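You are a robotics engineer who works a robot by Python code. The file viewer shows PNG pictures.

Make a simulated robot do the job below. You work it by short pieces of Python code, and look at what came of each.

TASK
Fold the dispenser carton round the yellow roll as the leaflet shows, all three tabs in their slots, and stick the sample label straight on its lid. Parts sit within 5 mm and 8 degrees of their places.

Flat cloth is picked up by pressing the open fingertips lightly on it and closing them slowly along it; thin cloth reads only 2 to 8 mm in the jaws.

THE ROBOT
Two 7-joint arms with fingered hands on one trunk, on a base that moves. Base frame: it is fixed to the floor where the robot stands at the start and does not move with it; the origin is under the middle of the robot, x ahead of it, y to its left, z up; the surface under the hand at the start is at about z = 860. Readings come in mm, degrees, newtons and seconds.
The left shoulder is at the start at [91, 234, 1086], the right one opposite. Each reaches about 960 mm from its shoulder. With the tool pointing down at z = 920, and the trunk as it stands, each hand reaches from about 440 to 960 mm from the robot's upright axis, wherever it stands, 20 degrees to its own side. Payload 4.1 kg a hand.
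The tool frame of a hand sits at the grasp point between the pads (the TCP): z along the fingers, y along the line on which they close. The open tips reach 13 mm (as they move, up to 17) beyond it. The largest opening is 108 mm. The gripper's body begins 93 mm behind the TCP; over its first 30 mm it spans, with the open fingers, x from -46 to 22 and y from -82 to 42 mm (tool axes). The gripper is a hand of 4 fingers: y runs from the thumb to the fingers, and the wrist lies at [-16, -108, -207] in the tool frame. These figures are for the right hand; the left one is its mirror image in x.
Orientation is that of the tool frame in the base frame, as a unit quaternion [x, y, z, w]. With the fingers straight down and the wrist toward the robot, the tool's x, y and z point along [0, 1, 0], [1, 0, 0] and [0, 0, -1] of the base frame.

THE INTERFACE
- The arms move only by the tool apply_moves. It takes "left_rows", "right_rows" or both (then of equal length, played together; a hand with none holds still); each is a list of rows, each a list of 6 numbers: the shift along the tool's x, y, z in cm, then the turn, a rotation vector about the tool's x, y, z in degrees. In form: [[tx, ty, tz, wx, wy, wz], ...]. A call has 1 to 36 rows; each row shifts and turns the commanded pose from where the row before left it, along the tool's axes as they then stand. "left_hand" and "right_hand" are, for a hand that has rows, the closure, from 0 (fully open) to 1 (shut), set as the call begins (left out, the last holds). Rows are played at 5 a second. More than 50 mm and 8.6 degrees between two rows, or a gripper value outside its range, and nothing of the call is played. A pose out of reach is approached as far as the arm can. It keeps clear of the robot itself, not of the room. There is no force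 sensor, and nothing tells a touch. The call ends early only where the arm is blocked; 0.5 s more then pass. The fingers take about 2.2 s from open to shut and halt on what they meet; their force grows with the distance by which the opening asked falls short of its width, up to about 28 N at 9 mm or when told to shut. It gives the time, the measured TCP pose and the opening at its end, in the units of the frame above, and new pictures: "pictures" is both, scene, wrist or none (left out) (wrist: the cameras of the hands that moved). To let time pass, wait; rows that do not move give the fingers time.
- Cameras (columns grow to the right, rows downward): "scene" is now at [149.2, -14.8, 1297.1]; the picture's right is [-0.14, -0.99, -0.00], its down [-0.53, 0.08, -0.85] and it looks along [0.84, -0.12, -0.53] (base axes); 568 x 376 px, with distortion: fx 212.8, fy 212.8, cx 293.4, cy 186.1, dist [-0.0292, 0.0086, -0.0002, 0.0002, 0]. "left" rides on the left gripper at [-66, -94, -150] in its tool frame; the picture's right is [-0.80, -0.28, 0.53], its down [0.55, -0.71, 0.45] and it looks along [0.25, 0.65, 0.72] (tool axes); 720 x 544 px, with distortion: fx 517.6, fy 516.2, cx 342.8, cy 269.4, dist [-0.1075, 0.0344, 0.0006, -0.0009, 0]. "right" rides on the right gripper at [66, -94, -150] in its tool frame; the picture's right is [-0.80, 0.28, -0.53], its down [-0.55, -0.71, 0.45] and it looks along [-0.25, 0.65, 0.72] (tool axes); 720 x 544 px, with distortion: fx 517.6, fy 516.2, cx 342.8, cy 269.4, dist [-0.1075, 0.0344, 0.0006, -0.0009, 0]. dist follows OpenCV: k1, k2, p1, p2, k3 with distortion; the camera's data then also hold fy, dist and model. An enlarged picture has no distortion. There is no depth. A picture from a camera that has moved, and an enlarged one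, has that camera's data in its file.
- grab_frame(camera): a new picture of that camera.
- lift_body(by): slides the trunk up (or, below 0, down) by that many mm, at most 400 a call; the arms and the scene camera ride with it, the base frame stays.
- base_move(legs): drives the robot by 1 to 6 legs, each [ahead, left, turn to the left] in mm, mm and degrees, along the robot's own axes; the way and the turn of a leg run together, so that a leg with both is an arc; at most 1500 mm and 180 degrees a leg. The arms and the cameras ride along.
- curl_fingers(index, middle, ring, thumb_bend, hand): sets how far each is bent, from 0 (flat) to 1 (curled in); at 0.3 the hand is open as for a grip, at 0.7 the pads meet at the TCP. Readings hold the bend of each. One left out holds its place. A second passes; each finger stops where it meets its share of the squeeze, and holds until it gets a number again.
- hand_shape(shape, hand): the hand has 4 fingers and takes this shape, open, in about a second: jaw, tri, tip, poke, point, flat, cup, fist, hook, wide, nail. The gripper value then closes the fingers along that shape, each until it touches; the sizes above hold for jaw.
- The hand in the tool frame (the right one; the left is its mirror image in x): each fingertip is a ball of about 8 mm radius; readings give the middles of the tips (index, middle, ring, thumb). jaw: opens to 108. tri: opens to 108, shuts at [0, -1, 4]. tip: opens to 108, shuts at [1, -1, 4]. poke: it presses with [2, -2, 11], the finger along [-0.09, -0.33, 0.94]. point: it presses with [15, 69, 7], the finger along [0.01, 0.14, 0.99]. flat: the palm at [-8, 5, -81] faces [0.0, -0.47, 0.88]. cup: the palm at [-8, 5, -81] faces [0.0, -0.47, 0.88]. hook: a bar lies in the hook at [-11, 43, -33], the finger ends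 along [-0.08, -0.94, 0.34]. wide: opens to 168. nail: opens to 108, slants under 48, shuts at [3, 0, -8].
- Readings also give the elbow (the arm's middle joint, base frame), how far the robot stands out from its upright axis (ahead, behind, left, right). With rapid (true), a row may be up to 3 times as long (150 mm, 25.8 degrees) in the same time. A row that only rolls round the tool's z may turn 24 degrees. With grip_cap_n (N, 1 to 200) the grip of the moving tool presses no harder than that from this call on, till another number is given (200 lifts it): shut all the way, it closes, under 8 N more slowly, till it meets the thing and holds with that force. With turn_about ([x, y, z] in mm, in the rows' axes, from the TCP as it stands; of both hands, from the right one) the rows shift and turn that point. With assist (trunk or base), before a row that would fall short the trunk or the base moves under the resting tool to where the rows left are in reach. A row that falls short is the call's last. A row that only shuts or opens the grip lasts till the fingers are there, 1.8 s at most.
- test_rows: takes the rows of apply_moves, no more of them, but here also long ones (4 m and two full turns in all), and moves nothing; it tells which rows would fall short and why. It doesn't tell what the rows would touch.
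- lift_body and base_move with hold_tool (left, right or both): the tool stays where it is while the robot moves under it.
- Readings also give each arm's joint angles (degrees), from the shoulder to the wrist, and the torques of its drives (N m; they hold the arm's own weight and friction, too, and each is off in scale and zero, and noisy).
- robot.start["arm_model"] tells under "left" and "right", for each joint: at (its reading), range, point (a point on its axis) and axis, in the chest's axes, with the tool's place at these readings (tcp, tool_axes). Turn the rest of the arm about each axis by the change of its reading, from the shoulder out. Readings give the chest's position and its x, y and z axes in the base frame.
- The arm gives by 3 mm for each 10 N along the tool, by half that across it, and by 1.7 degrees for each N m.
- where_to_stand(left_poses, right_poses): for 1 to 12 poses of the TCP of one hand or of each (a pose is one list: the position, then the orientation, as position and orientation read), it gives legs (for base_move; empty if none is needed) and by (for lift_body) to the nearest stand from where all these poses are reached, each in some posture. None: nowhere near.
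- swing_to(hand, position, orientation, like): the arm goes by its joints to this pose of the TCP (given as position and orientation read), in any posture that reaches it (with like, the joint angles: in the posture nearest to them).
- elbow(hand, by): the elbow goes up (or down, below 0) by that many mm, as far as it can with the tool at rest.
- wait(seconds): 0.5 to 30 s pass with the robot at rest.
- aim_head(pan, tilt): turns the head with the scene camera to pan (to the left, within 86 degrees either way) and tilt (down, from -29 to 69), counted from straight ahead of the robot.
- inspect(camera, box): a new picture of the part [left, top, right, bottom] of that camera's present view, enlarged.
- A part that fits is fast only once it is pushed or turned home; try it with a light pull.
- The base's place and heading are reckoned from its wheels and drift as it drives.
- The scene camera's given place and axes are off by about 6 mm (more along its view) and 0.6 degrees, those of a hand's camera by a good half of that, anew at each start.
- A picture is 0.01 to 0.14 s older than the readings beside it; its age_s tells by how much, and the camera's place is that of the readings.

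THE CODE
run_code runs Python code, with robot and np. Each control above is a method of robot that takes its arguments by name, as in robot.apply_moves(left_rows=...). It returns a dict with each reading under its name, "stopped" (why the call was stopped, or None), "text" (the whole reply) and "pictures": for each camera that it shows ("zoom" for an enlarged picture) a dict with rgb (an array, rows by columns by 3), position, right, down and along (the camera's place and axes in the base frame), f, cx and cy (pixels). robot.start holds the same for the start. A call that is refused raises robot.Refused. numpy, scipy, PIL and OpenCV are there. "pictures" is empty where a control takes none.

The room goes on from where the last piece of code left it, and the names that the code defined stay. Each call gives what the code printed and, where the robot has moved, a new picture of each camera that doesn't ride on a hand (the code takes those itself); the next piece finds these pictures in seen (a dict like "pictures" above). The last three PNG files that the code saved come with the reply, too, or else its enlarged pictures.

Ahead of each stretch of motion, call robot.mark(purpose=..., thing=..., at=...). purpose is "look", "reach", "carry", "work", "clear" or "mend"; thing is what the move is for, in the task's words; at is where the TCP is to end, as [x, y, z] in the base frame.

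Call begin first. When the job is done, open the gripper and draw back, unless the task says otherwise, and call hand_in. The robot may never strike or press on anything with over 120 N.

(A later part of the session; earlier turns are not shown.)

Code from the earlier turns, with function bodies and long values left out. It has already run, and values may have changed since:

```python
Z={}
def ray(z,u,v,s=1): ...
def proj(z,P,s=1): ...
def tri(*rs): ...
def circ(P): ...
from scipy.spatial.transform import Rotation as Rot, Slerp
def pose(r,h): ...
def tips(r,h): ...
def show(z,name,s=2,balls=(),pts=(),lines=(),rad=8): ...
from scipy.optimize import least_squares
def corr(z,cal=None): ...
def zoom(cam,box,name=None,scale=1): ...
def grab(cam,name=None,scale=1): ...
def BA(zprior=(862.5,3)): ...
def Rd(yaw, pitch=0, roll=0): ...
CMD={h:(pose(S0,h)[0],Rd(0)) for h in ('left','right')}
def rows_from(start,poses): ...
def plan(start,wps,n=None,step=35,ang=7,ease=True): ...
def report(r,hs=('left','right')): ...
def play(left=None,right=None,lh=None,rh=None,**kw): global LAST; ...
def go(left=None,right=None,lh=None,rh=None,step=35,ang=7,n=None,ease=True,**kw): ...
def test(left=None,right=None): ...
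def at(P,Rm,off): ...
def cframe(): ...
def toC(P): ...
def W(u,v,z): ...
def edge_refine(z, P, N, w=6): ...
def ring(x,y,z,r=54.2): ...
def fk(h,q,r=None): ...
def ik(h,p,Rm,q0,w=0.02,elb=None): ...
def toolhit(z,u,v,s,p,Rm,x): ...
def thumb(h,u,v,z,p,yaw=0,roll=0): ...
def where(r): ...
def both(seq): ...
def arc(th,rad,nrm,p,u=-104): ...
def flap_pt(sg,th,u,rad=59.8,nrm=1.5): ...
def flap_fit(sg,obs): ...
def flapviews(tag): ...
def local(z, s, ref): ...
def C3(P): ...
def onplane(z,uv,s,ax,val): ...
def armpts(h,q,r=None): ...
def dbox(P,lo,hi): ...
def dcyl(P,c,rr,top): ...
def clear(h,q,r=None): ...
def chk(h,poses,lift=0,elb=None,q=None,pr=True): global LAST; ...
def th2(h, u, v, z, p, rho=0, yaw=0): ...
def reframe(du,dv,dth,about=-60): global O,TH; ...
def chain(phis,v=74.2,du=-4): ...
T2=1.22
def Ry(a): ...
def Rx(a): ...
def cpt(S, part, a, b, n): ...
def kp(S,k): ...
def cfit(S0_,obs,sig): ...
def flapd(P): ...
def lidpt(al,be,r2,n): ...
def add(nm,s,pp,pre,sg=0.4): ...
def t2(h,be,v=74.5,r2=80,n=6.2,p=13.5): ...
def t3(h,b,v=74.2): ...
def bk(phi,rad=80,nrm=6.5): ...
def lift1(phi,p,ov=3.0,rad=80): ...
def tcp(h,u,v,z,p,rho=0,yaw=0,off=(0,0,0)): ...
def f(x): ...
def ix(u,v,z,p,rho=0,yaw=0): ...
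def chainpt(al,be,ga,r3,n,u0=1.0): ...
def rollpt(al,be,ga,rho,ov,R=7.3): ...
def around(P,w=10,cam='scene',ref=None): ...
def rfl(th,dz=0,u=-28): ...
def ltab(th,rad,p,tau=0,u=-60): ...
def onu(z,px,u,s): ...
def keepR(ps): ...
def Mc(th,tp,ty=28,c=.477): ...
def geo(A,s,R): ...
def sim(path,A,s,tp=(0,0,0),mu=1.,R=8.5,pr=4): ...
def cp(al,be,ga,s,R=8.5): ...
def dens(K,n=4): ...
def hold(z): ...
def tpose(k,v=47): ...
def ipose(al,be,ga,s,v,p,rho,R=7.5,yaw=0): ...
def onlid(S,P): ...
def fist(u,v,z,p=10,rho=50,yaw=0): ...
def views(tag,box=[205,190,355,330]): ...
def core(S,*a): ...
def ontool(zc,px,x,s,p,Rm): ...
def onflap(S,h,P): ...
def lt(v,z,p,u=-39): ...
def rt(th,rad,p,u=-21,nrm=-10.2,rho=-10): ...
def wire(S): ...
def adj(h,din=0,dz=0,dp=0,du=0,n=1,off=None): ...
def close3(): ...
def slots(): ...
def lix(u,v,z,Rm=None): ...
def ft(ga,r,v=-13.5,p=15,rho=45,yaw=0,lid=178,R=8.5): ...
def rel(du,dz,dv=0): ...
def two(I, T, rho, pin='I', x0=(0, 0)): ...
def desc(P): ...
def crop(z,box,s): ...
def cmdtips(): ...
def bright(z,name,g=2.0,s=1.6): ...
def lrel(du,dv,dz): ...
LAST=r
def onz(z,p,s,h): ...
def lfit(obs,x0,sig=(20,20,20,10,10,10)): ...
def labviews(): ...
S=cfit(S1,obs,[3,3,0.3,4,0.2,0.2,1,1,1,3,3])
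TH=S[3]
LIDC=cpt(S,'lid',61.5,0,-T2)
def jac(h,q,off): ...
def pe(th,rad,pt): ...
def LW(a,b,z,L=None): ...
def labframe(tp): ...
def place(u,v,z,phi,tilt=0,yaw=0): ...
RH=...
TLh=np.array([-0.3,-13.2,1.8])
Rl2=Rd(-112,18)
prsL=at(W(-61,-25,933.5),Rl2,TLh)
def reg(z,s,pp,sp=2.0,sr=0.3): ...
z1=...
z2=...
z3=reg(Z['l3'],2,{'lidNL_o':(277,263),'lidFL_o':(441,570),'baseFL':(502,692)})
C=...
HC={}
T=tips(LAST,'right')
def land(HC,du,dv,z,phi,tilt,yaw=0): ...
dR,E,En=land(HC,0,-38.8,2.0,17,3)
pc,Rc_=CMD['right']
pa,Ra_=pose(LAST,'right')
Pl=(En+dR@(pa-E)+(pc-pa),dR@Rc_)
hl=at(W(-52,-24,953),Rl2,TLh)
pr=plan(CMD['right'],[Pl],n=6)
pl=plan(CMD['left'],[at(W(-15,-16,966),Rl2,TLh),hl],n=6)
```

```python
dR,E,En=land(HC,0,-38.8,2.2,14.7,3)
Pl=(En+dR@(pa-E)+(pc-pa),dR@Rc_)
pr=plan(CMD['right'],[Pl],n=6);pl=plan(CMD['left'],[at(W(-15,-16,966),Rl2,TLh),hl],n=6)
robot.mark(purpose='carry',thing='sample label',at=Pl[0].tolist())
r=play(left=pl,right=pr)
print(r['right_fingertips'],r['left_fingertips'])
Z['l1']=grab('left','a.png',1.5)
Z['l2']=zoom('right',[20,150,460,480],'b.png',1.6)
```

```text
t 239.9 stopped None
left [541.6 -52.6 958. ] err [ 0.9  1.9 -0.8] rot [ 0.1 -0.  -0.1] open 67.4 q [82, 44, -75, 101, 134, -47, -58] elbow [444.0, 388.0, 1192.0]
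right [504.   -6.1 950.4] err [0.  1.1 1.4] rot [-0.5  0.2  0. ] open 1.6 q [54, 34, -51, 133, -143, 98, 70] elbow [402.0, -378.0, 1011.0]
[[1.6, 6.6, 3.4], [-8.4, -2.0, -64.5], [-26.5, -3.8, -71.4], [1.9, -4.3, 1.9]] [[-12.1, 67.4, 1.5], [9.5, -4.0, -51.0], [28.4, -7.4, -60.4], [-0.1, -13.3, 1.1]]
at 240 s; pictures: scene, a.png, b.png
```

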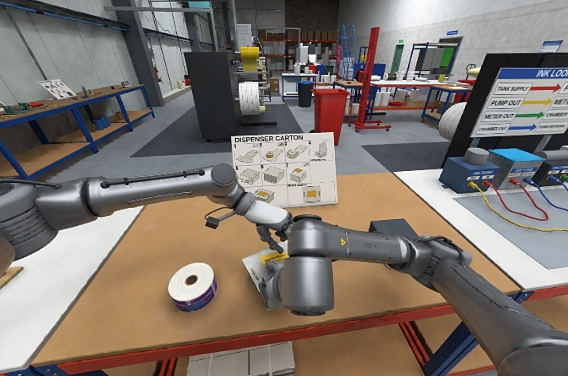

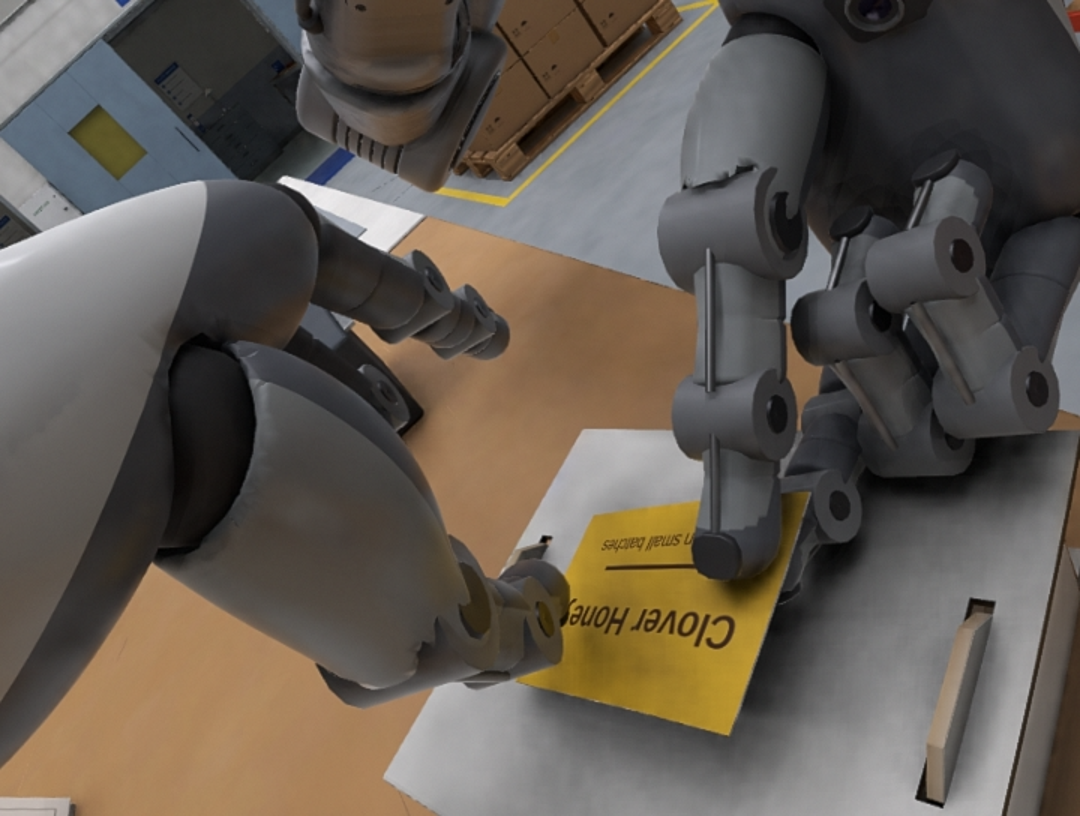

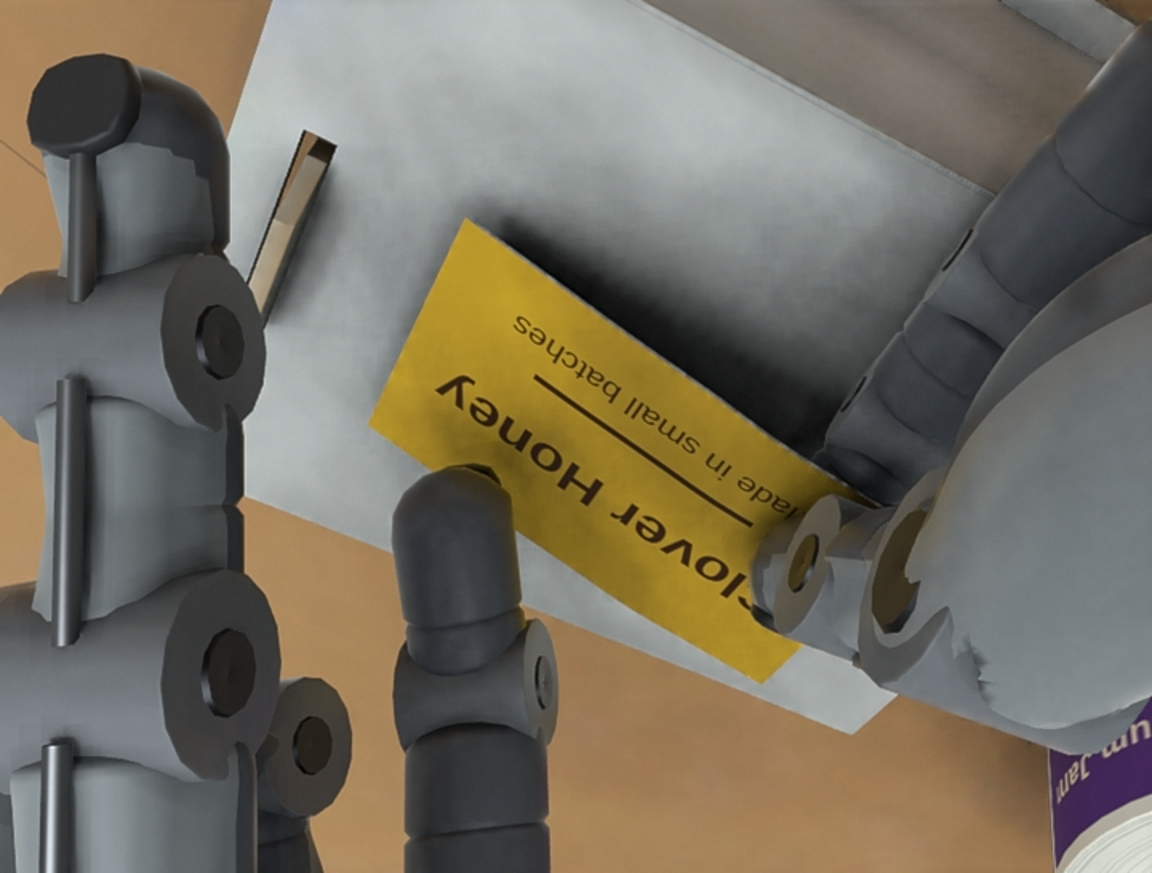

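```python
z1=reg(Z['l1'],1.5,{'lidFR_o':(583,429),'lidNR_o':(385,775),'sl1_o':(996,601),'sl2_o':(969,598),'sl3_o':(916,799),'sl4_o':(942,807),'sr1_o':(553,536)})
z2=reg(Z['l2'],1.6,{'lidNL_o':(853,734),'sr1_o':(338,146),'sr2_o':(305,129)})
C={'RL':[(z1,(728,735),1.5),(z2,(762,684),1.6)],'FR':[(z1,(594,515),1.5),(z2,(466,218),1.6)],'bR':[(z1,(606,568),1.5),(z2,(535,377),1.6)]}
for k,o in C.items():
    P,e=tri(*[ray(z,*px,s) for z,px,s in o]);HC[k]=P;print(k,toC(P)-toC(LIDC),round(P[2]-925,1),e)
o,d=ray(z2,369,424,1.6)
for h in (0.3,2,4): P=o+d*(925+h-o[2])/d[2];print('RR if',h,toC(P)-toC(LIDC),np.linalg.norm(P-HC['FR']),np.linalg.norm(P-HC['RL']))
print(toC(tips(LAST,'left')[3])-toC(LIDC),tips(LAST,'left')[3][2],LAST['right_joint torques'])
```

```text
left [-0.4  0.7  0.7  0.2  0.2 -0.1] rms 0.33
right [ 1.  -0.9  0.4  0.2 -0.1 -0.4] rms 0.09
RL [24.9 34.5] 23.3 [0.0, 0.0]
FR [-24.9 -39.3] 7.5 [0.0, 0.0]
bR [ -7.4 -21.2] 12.3 [0.0, 0.0]
RR if 0.3 [ 30.4 -38.8] 55.77100996800067 77.0708954740994
RR if 2 [ 28.4 -38.8] 53.54506425539282 76.45298449744863
RR if 4 [ 26.  -38.8] 50.97922975537486 75.83887203797015
[ 11.1 -22.5] 952.858052197135 [16.12, 5.4, 3.87, 1.2, 0.87, 0.31, 0.56]
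at 240 s; pictures: none, as the robot has not moved
```

```python
pc,Rc_=CMD['right'];PINc=np.array([1.8,1.1,2.6]);c=pc+Rc_@PINc
pa,Ra_=pose(LAST,'right');Q=pa+Ra_@PINc+[1,-.9,.4];print('pinch',toC(Q)-toC(LIDC),Q[2]-925)
dR=Rot.from_rotvec(np.radians(4)*(W(1,0,0)-W(0,0,0))).as_matrix()
Pl=at(c+W(0,-1.5,-3)-W(0,0,0),dR@Rc_,PINc)
cl=toC(LIDC)
def lth(du,dv,z,Rm=None): return at(W(cl[0]+du,cl[1]+dv,z)-[0.9,1.5,0],Rl2 if Rm is None else Rm,TLh)
pr=plan(CMD['right'],[Pl],n=3)
pl=[lth(7,-25,951),lth(3,-26,948),lth(0,-26.5,945),lth(0,-26.5,940),lth(0,-26.5,936),lth(0,-26.5,932),lth(0,-26.5,929),lth(0,-26.5,928.5),lth(0,-26.5,928.5)]
robot.mark(purpose='work',thing='sample label, pressed on the lid',at=pl[-1][0].tolist())
r=play(left=pl,right=pr)
print(r['right_fingertips'],r['left_fingertips'],toC(tips(r,'left')[3])-cl,tips(r,'left')[3][2])
Z['l1']=grab('left','a.png',1.5)
Z['l2']=zoom('right',[20,150,460,480],'b.png',1.6)
```

```text
pinch [-10.6  23.6] 23.917237349842367
t 241.8 stopped None
left [535.5 -60.  937.9] err [3.  2.  3.6] rot [ 0.2 -0.  -0.2] open 63.9 q [80, 43, -77, 102, 132, -45, -58] elbow [445.0, 383.0, 1184.0]
right [503.4  -7.9 949.9] err [-1.2  0.8  3.8] rot [-0.9  0.3 -0.1] open 0.7 q [52, 35, -49, 133, -141, 94, 71] elbow [393.0, -391.0, 1009.0]
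[[1.8, 6.2, 2.9], [-8.4, -2.0, -64.5], [-26.5, -3.8, -71.4], [1.9, -4.3, 1.9]] [[-12.1, 67.4, 1.5], [9.5, -4.0, -51.0], [28.4, -7.4, -60.4], [-1.1, -10.0, -0.7]] [ -0.1 -27.8] 935.5064887240679
at 242 s; pictures: scene, a.png, b.png
```

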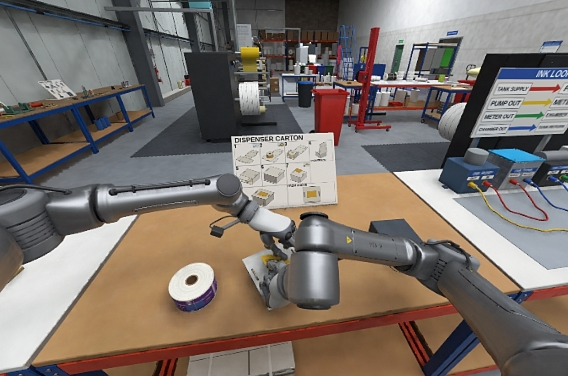

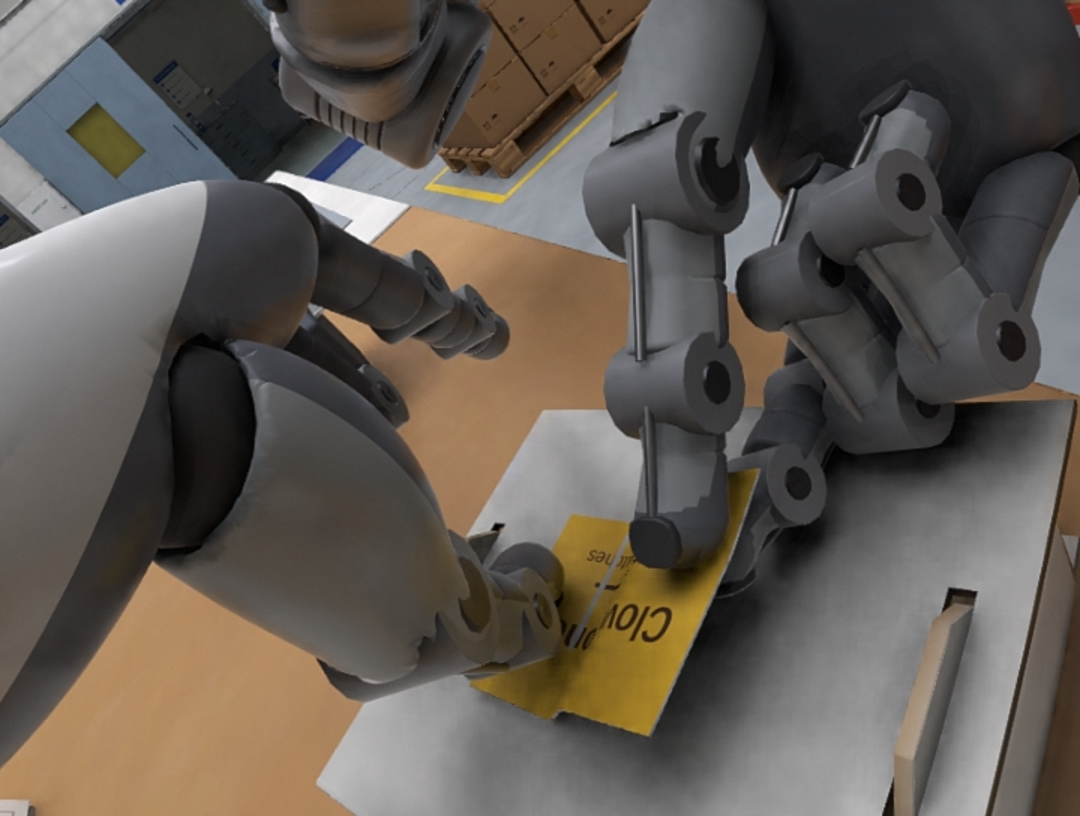

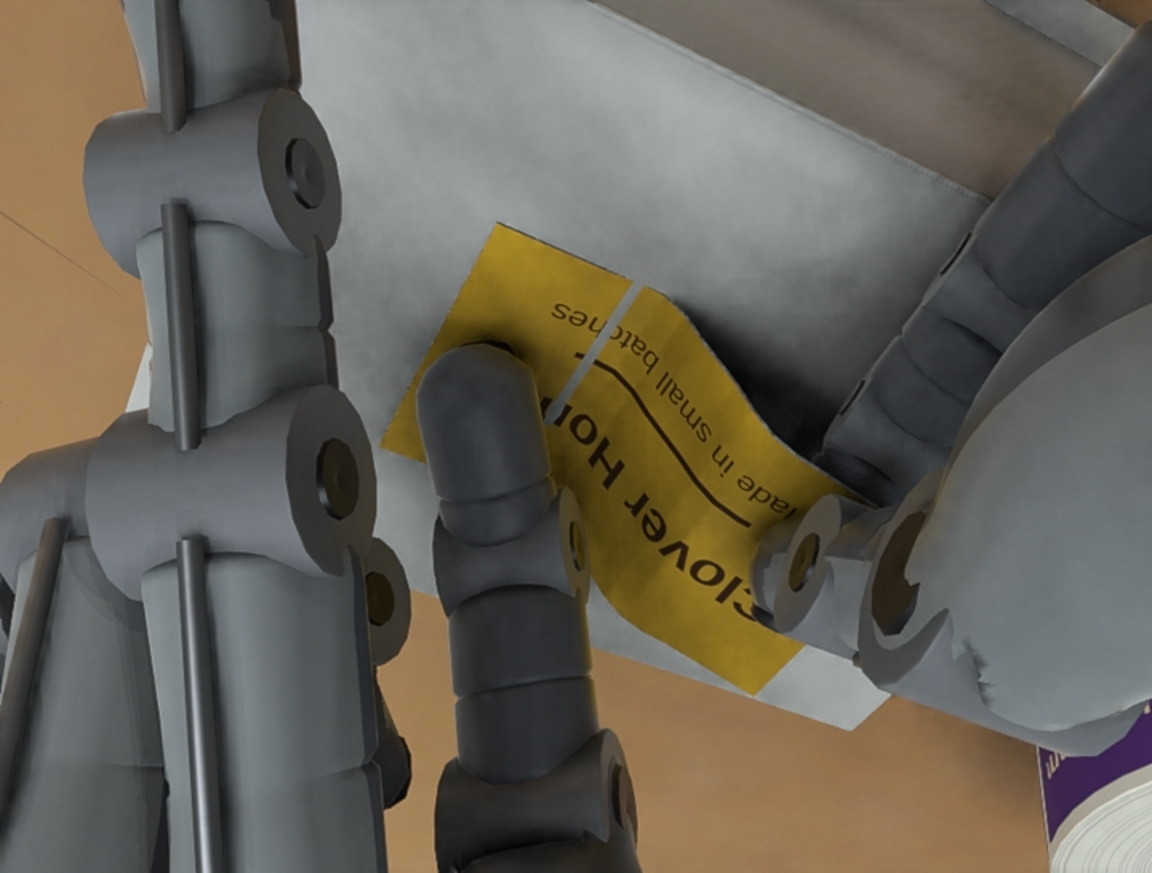

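```python
z1=reg(Z['l1'],1.5,{'lidFR_o':(543,409),'lidNR_o':(317,783),'lidFL_o':(1074,400),'sl1_o':(978,589),'sl2_o':(949,587),'sr1_o':(506,523)})
z2=reg(Z['l2'],1.6,{'lidNL_o':(851,730)})
print('FR',tri(ray(z1,572,515,1.5),ray(z2,499,222,1.6)))
for nm,z,px,s in(('FR L',z1,(572,515),1.5),('FR R',z2,(499,222),1.6),('RR R',z2,(380,445),1.6),('rear edge L',z1,(472,685),1.5),('rear edge L2',z1,(530,712),1.5)):
    print(nm,toC(onz(z,px,s,925.5))-cl)
P,e=tri(ray(z1,650,737,1.5),ray(z2,753,696,1.6));print('RL',toC(P)-cl,P[2]-925,e)
z2=corr(Z['l2']);print([toC(onz(z2,px,1.6,925.5))-cl for px in((499,222),(380,445),(851,730))])
```

```text
left [-0.2  0.1 -0.5  0.2  0.1 -0. ] rms 0.16
right [ 1.6 -1.1  0.1 -0.  -0.1 -0.2] rms 0.04
FR (array([518. , -67.5, 925.5]), [0.2, 0.2])
FR L [-25.2 -35.4]
FR R [-25.5 -35. ]
RR R [ 26.7 -35.7]
rear edge L [ 24.  -37.3]
rear edge L2 [ 24.5 -16.4]
RL [25.2 32.2] 24.442864068701056 [0.1, 0.1]
[array([-27. , -32.9]), array([ 25.1, -33.3]), array([59.1, 73.6])]
at 242 s; pictures: none, as the robot has not moved
```

```python
pR,RR=CMD['right']
rows=[rel(0,3),rel(0,5),rel(0,6),rel(-3,6),rel(-9,7),rel(-18,8),rel(-28,10),rel(-38,13),rel(-45,17)]
robot.mark(purpose='clear',thing='sample label',at=rows[-1][0].tolist())
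r=play(right=rows,rh=0.86)
print(r['right_fingertips'],r['right_opening'],r['left_fingertips'])
Z['l1']=grab('left','a.png',1.5)
Z['l2']=zoom('right',[20,200,460,530],'b.png',1.6)
```

```text
t 244.1 stopped None
right [463.7 -26.9 962.8] err [ 0.2  0.  -0.3] rot [-0.2  0.1  0. ] open 16.8 q [51, 36, -48, 142, -141, 100, 75] elbow [389.0, -395.0, 1004.0]
[[-1.4, 23.4, 5.7], [-8.8, -3.7, -50.7], [-26.7, -7.5, -59.2], [-0.3, -16.1, 3.6]] 16.8 [[-12.1, 67.4, 1.5], [9.5, -4.0, -51.0], [28.4, -7.4, -60.4], [-1.1, -7.8, -0.9]]
at 245 s; pictures: scene, a.png, b.png
```

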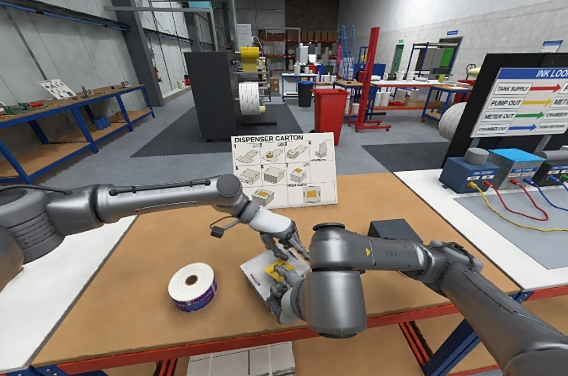

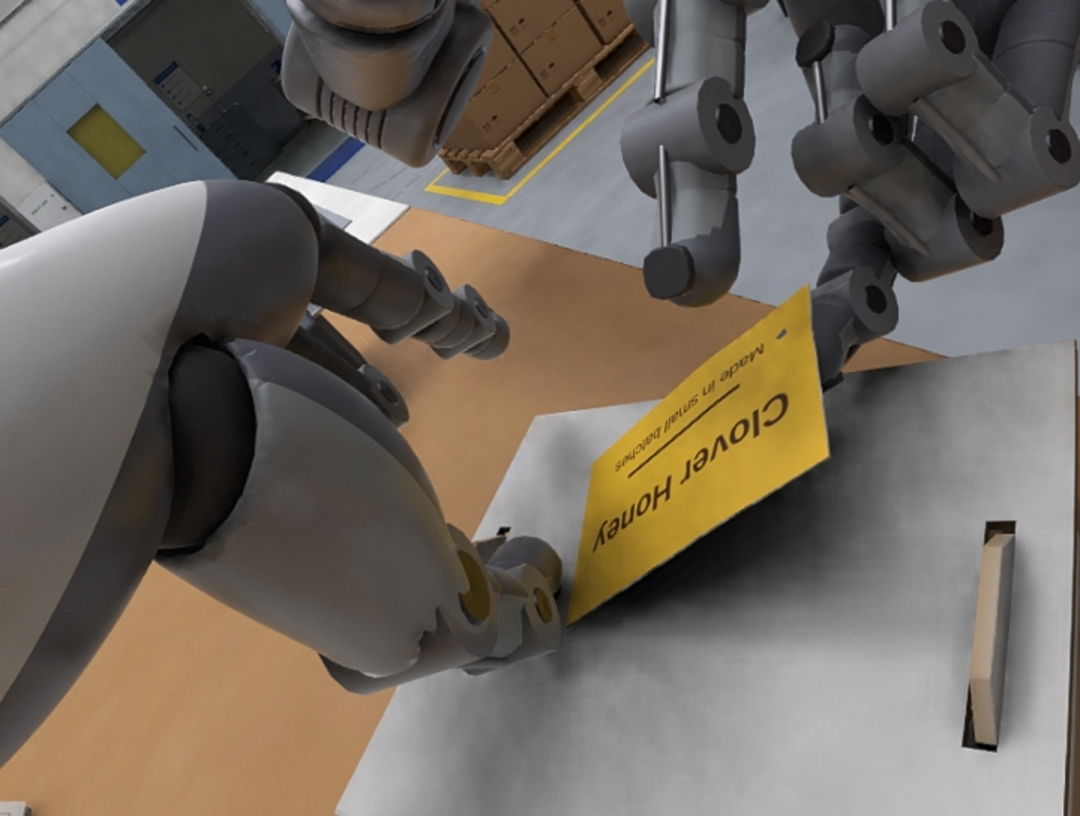

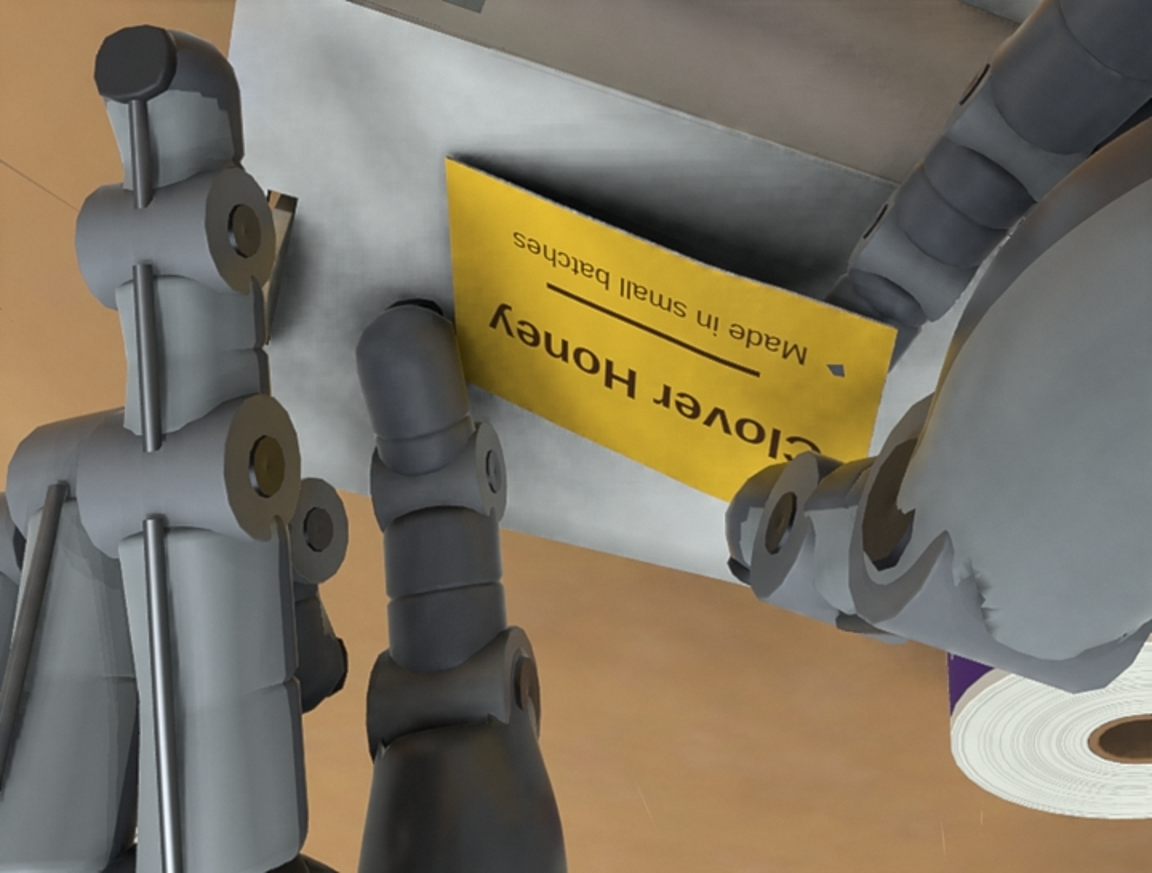

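```python
Z['l3']=zoom('scene',[228,235,318,325],'c.png',2)
Z['l4']=zoom('left',[340,150,620,440],'a.png',1.6)
print(LAST['left_joint torques'],LAST['right_joint torques'],LAST['left_position'],CMD['left'][0])
```

```text
[17.82, 8.01, 11.0, -0.82, -0.6, 0.1, 0.11] [18.62, 4.54, 5.3, 1.94, -0.01, -0.13, 0.46] [533.7, -60.7, 936.8] [532.5 -62.  934.3]
at 245 s; pictures: c.png, a.png
```

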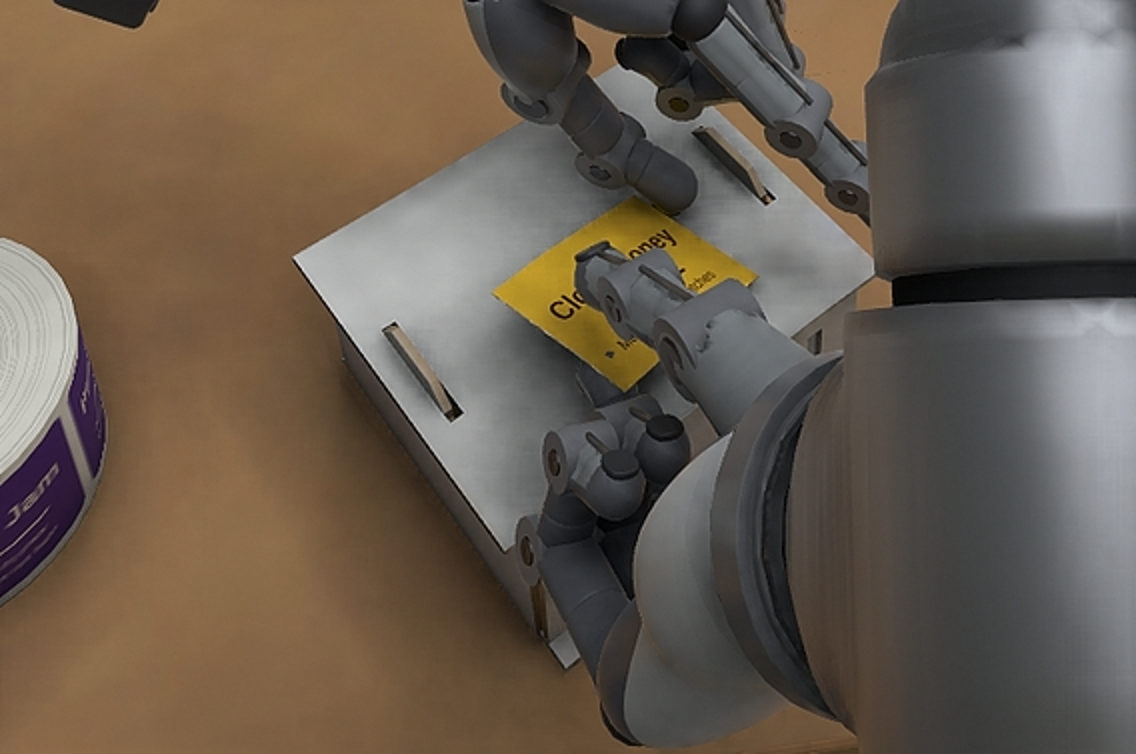

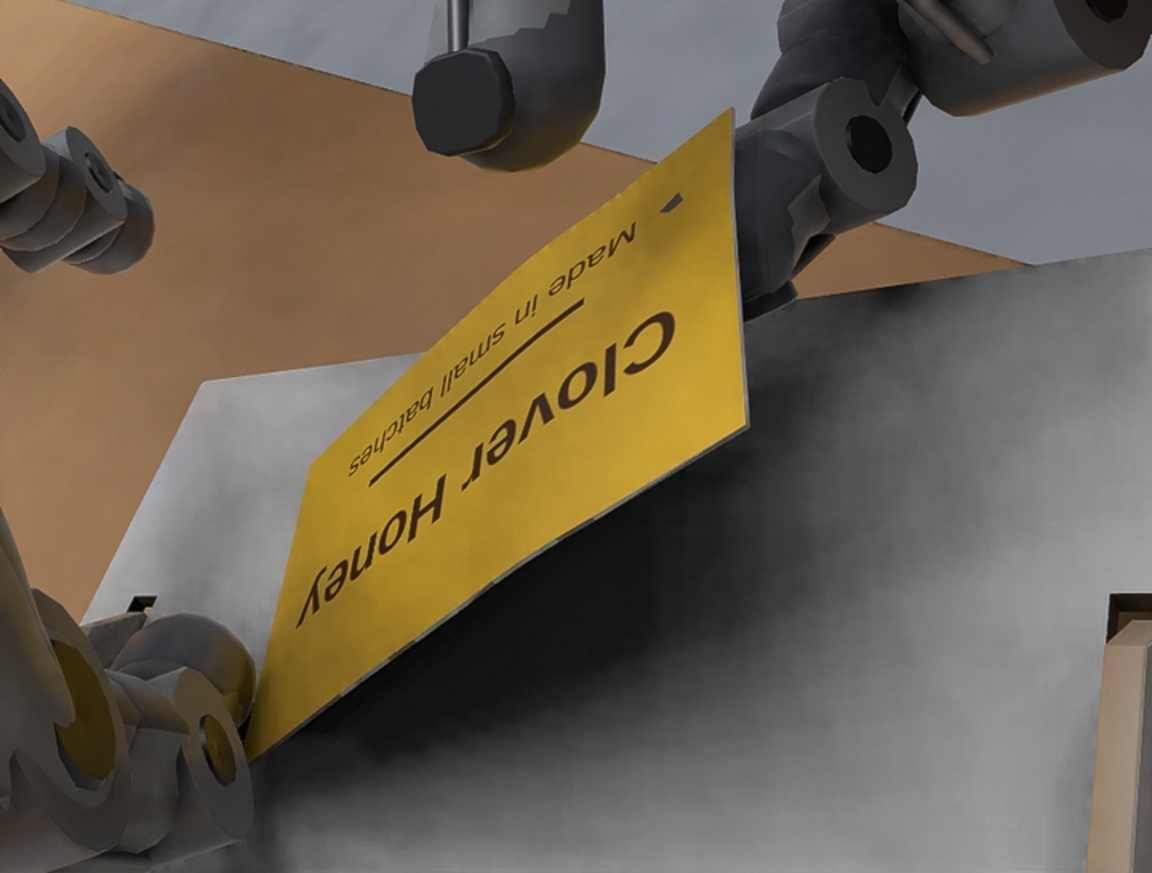

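```python
S1=S.copy();S1[3]=32
obs=[(Z['l1'],1.5,{'lidFR_o':(534,416),'lidFL_o':(1073,341),'sl1_o':(1017,520),'sl2_o':(986,521),'sl3_o':(961,746),'sl4_o':(997,753),'sr1_o':(512,526)}),
(Z['l3'],2,{'lidNL_o':(292,259),'lidFL_o':(505,551),'baseFL':(567,668),'sl1_o':(451,422),'sl2_o':(464,412),'sr1_o':(766,206),'sr2_o':(776,198)})]
S=cfit(S1,obs,[15,15,0.3,10,0.2,0.2,1,1,0.5,0.5,3]);O=np.array(S[:2]);TH=S[3];LIDC=cpt(S,'lid',61.5,0,-T2);cl=toC(LIDC);print(LIDC)
z1=reg(*obs[0]);z3=reg(*obs[1]);z2=corr(Z['l2'])
C={'RL':[(z1,(829,456),1.5),(z3,(494,291),2)],'FL':[(z1,(809,284),1.5),(z2,(896,325),1.6),(z3,(627,391),2)],'FR':[(z1,(593,464),1.5),(z2,(444,158),1.6),(z3,(760,277),2)],'RR':[(z1,(566,626),1.5),(z3,(636,195),2)]}
for k,o in C.items():
    P,e=tri(*[ray(z,*px,s) for z,px,s in o]);HC[k]=P;print(k,toC(P)-cl,round(P[2]-925,1),e)
T=tips(LAST,'right');print('ridx',toC(T[0])-cl,T[0][2]-925,'rth',toC(T[3])-cl,T[3][2]-925);T=tips(LAST,'left');print('lth',toC(T[3])-cl,T[3][2]-925)
```

```text
x 570.8±0.6, y 9.3±0.6, z 862.5±0.3, yaw 31.1±0.1, tilt 0.3±0.2, roll -0.2±0.1, L 89.4±1.0, R 91.1±1.0, back 89.3±0.3, lid 90.1±0.4, front 90.0±3.0 cams [ 0.1  0.1 -0.3 -0.1 -0.1  0.1]
[518.5 -22.  925.1]
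left [ 0.2 -0.1  0.2  0.   0.1  0. ] rms 0.15
scene [ 0.  -0.3 -0.5  0.1 -0.  -0. ] rms 0.32
RL [-12.2  41.8] 31.6 [1.7, 1.7]
FL [-61.8  29.1] 27.9 [0.4, 1.7, 1.6]
FR [-40.8 -38.4] 0.3 [0.5, 1.2, 0.8]
RR [  7.8 -25.4] 2.6 [1.5, 1.5]
ridx [-48.2  29.7] 14.37857277859166 rth [-42.8  20.2] 52.388358825382284
lth [ -1.4 -35.5] 10.254299122509678
at 245 s; pictures: none, as the robot has not moved
```

```python
E,F=labframe(HC);print('label ypr rel',Rot.from_matrix(F).as_euler('ZXY',degrees=True)-[TH,0,0])
dR,E,En=land(HC,0,-38,8,21,0)
pc,Rc_=CMD['right'];pa,Ra_=pose(LAST,'right')
Pl=(En+dR@(pa-E)+(pc-pa),dR@Rc_)
print(np.degrees(Rot.from_matrix(dR).as_rotvec()),Pl[0]-pc)
RH2=dict(RH);RH2.update({'tip':((-1.4,23.4,5.7),8),'nail':((-1,30,8),2),'DIP':((0,25,-15),9.5),'DIPr':((9,25,-15),8),'PIP':((2,27,-42),10),'PIPr':((11,27,-42),9),'thumb':((-.3,-16,3.6),0)})
for k,(x,rad) in RH2.items(): Q=Pl[0]+Pl[1]@np.array(x,float);print(k,toC(Q)-cl,round(Q[2]-rad-925,1))
pL,RL=CMD['left']
wl=[(pL+W(1,-2,14)-W(0,0,0),RL),(pL+W(22,0,44)-W(0,0,0),RL)]
pr=plan(CMD['right'],[(pc+[0,0,4],Rc_),(pc+[0,0,7]+W(8,0,0)-W(0,0,0),Slerp([0,1],Rot.from_matrix(np.array([Rc_,Pl[1]])))(0.35).as_matrix()),Pl],n=8)
pl=plan(CMD['left'],wl,n=5);pr=[CMD['right']]*2+pr
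test(left=pl+[pl[-1]]*5,right=pr)
```

```text
label ypr rel [16.  22.5 -2.8]
[ -2.8   1.  -15. ] [27.9 18.6  5.6]
tip [-14.4  30.2] 12.0
nail [-13.7  30.5] 11.1
DIP [-33.4  37.9] 14.2
DIPr [-37.5  30. ] 14.4
PIP [-58.3  47.7] 18.5
PIPr [-62.4  39.8] 18.2
mPIP [-48.5  55.4] 23.9
rPIP [-42.9  72.5] 27.2
pinch [-15.1  23.6] 40.3
thumb [-10.1  20.7] 58.1
tIP [-26.   26.6] 70.8
tMCP [-48.2  34.2] 95.5
cam [-161.2    7. ] 163.2
wrist [-171.2   99.2] 202.7
every row is in reach
left fingertips at the last pose, as now bent (base frame): [[516.0, -105.0, 997.0], [569.0, -35.0, 1024.0], [587.0, -35.0, 1032.0], [555.0, -42.0, 976.0]]
right fingertips at the last pose, as now bent (base frame): [[490.0, -5.0, 952.0], [442.0, -4.0, 986.0], [433.0, 12.0, 994.0], [499.0, -9.0, 982.0]]
at 245 s; pictures: scene
```

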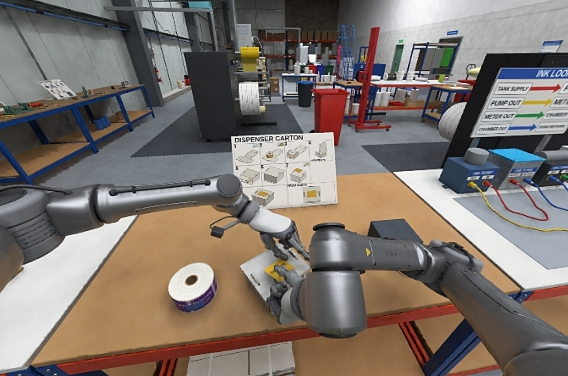

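```python
robot.mark(purpose='mend',thing='sample label',at=Pl[0].tolist())
r=play(left=pl,right=pr)
r=robot.hand_shape(shape='poke',hand='left');LAST=r
print(r['right_fingertips'],r['left_fingertips'])
Z['l1']=grab('left','a.png',1.5)
Z['l2']=zoom('right',[20,200,460,530],'b.png',1.6)
Z['l3']=zoom('scene',[228,235,318,325],'c.png',2)
```

```text
t 247.1 stopped None
left [552.  -49.8 978.5] err [0.7 0.9 0.2] rot [-0.   0.  -0.1] open 67.2 q [83, 44, -74, 99, 135, -50, -59] elbow [444.0, 384.0, 1203.0]
right [489.8  -7.8 968. ] err [-1.6  0.5 -0.7] rot [ 0.3  0.1 -0.1] open 14.1 q [66, 29, -60, 132, -140, 108, 96] elbow [447.0, -326.0, 1069.0]
[[-0.2, 16.3, 3.8], [-8.8, -3.7, -50.7], [-26.7, -7.5, -59.2], [-0.3, -16.1, 3.6]] [[-2.3, 5.3, 4.2], [10.1, -3.7, -44.7], [26.2, -7.4, -55.9], [-5.8, -1.5, -40.7]]
at 249 s; pictures: scene, a.png, b.png, c.png
```

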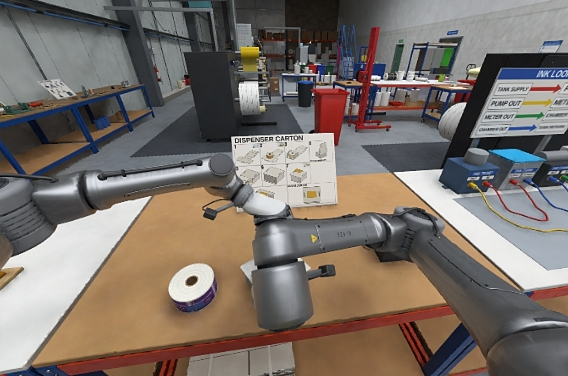

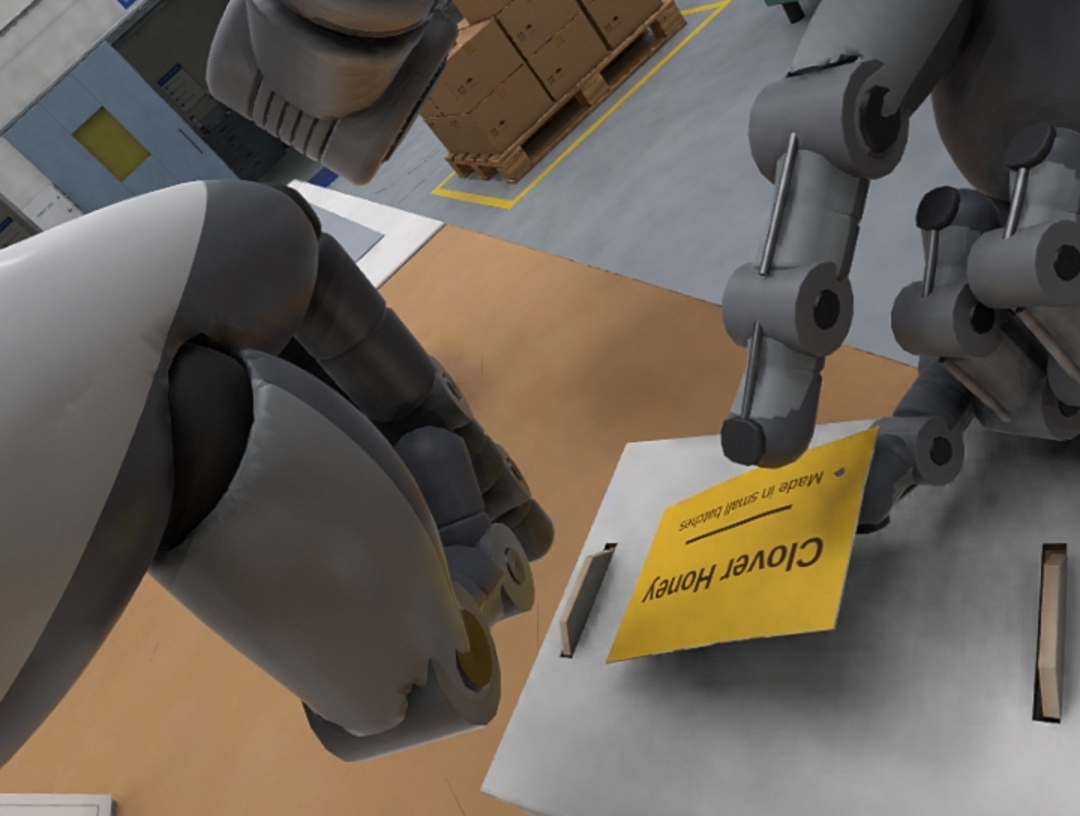

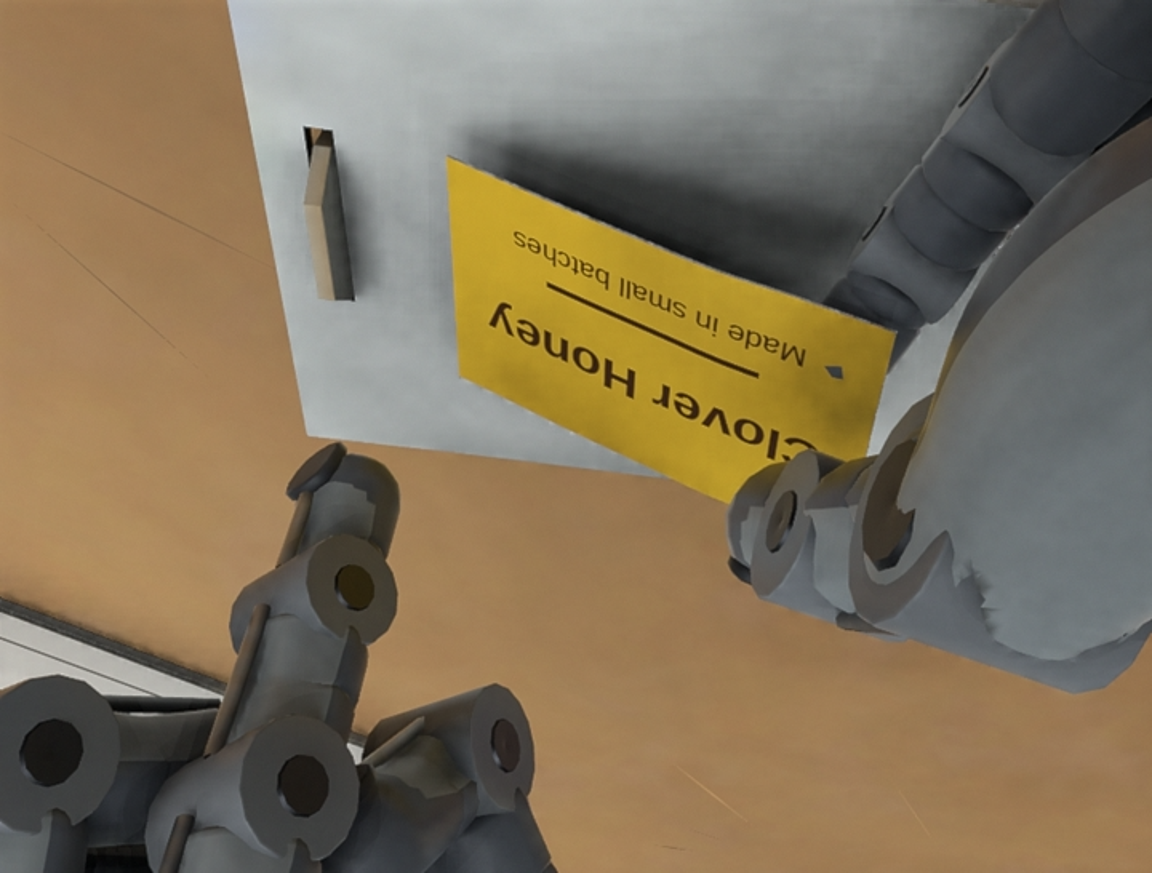

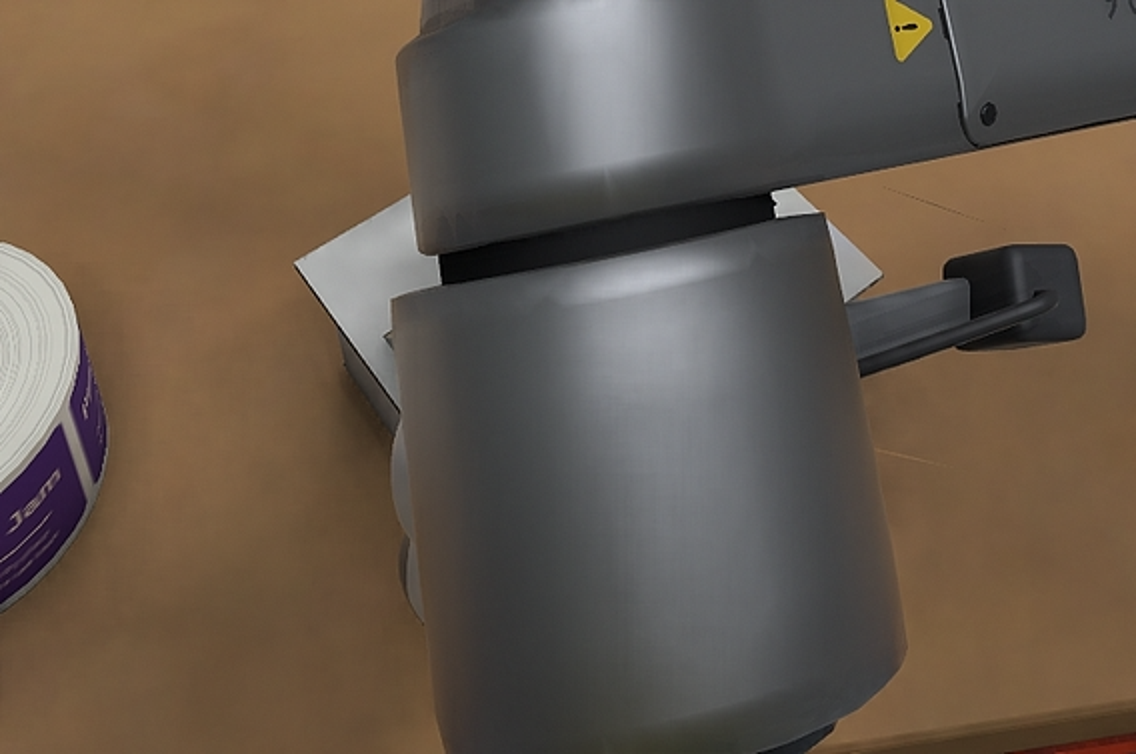

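```python
z1=reg(Z['l1'],1.5,{'lidFR_o':(627,443),'lidNR_o':(482,788),'sl1_o':(1068,543),'sl2_o':(1042,544),'sl3_o':(1033,720),'sl4_o':(1061,724),'sr1_o':(617,543),'sr3_o':(559,657)})
z2=reg(Z['l2'],1.6,{'lidNR_o':(307,434),'sr1_o':(333,129),'sr2_o':(303,127),'sr4_o':(356,301)})
C={'FL':[(z1,(879,426),1.5),(z2,(897,331),1.6)],'FR':[(z1,(665,508),1.5),(z2,(446,156),1.6)],'RR':[(z1,(605,662),1.5),(z2,(460,376),1.6)],'bL':[(z1,(792,506),1.5),(z2,(759,375),1.6)],'bR':[(z1,(686,543),1.5),(z2,(548,286),1.6)]}
HC={}
for k,o in C.items():
    P,e=tri(*[ray(z,*px,s) for z,px,s in o]);HC[k]=P;print(k,toC(P)-cl,round(P[2]-925,1),e)
o,d=ray(z1,835,629,1.5);t=np.linspace(100,300,2001);Q=o+t[:,None]*d
i=np.argmin((np.linalg.norm(Q-HC['RR'],axis=1)-75.8)**2+(np.linalg.norm(Q-HC['FL'],axis=1)-49.7)**2);HC['RL']=Q[i];print('RL',toC(Q[i])-cl,Q[i][2]-925)
E,F=labframe(HC);print('ypr',Rot.from_matrix(F).as_euler('ZXY',degrees=True)-[TH,0,0],toC(E)-cl,E[2]-925)
T=tips(LAST,'right');print('ridx',toC(T[0])-cl,T[0][2]-925);T=tips(LAST,'left');print('lidx',toC(T[0])-cl,T[0][2]-925)
```

```text
left [ 0.5  1.8 -1.9  0.1  0.2  0.1] rms 0.36
right [ 1.  -1.7  1.3 -0.1 -0.1  0.2] rms 0.24
FL [-28.  34.] 35.7 [0.7, 0.7]
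FR [-26.4 -37.3] 9.7 [0.2, 0.2]
RR [ 23.7 -36.8] 11.5 [0.3, 0.3]
bL [-10.2  15.7] 31.7 [0.5, 0.5]
bR [ -9.1 -19.6] 17.9 [0.3, 0.3]
RL [22.3 33.8] 38.22231548069078
ypr [ 1.4 20.7 -2.2] [ -1.3 -37. ] 10.636813894643296
ridx [-16.5  29.4] 26.656485453646496
lidx [  8.1 -43.2] 51.4490769937853
at 249 s; pictures: none, as the robot has not moved
```

```python
dR,E,En=land(HC,0,-38.2,10.6-15.5,20.7,0)
pc,Rc_=CMD['right'];pa,Ra_=pose(LAST,'right')
Pl=(En+dR@(pa-E)+(pc-pa),dR@Rc_)
PK=np.array([-2.3,5.3,4.2]);Rl3=Rd(-112,19)
def lpk(du,dv,z): return at(W(cl[0]+du,cl[1]+dv,z)-[1.2,2.0,0],Rl3,PK)
pr=plan(CMD['right'],[Pl],n=5)
pl=plan(CMD['left'],[lpk(0,-25,950)],n=4)+[lpk(0,-24.5,z) for z in(944,939,934,930,926.5,924,924,924,924,924)]
robot.mark(purpose='work',thing='sample label, pressed on the lid',at=pl[-1][0].tolist())
r=play(left=pl,right=pr)
print(r['right_fingertips'],r['left_fingertips'],toC(tips(r,'left')[0])-cl,tips(r,'left')[0][2],r['left_joint torques'])
T=tips(LAST,'right');print('ridx',toC(T[0])-cl,T[0][2]-925)
Z['l1']=grab('left','a.png',1.5)
Z['l2']=zoom('right',[20,200,460,530],'b.png',1.6)
```

```text
t 252.2 stopped None
left [535.1 -38.9 934.3] err [0.7 1.1 8.1] rot [-0.4  0.1  0. ] open 0.0 q [78, 45, -75, 102, 134, -46, -62] elbow [438.0, 401.0, 1176.0]
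right [494.   -6.  955.9] err [-0.6  1.5  2.3] rot [-0.3 -0.1  0. ] open 14.7 q [73, 31, -67, 129, -135, 101, 102] elbow [456.0, -325.0, 1115.0]
[[-0.3, 17.4, 4.3], [-8.8, -3.7, -50.7], [-26.7, -7.5, -59.2], [-0.3, -16.1, 3.6]] [[-3.1, 0.7, 3.4], [9.9, -4.7, -50.1], [26.7, -7.9, -60.1], [-6.2, -2.3, -44.0]] [  2.3 -21.6] 931.319226984119 [12.33, 6.44, 2.0, -1.27, -2.24, -1.07, -0.3]
ridx [-12.4  29.1] 13.179397079453452
at 252 s; pictures: scene, a.png, b.png
```

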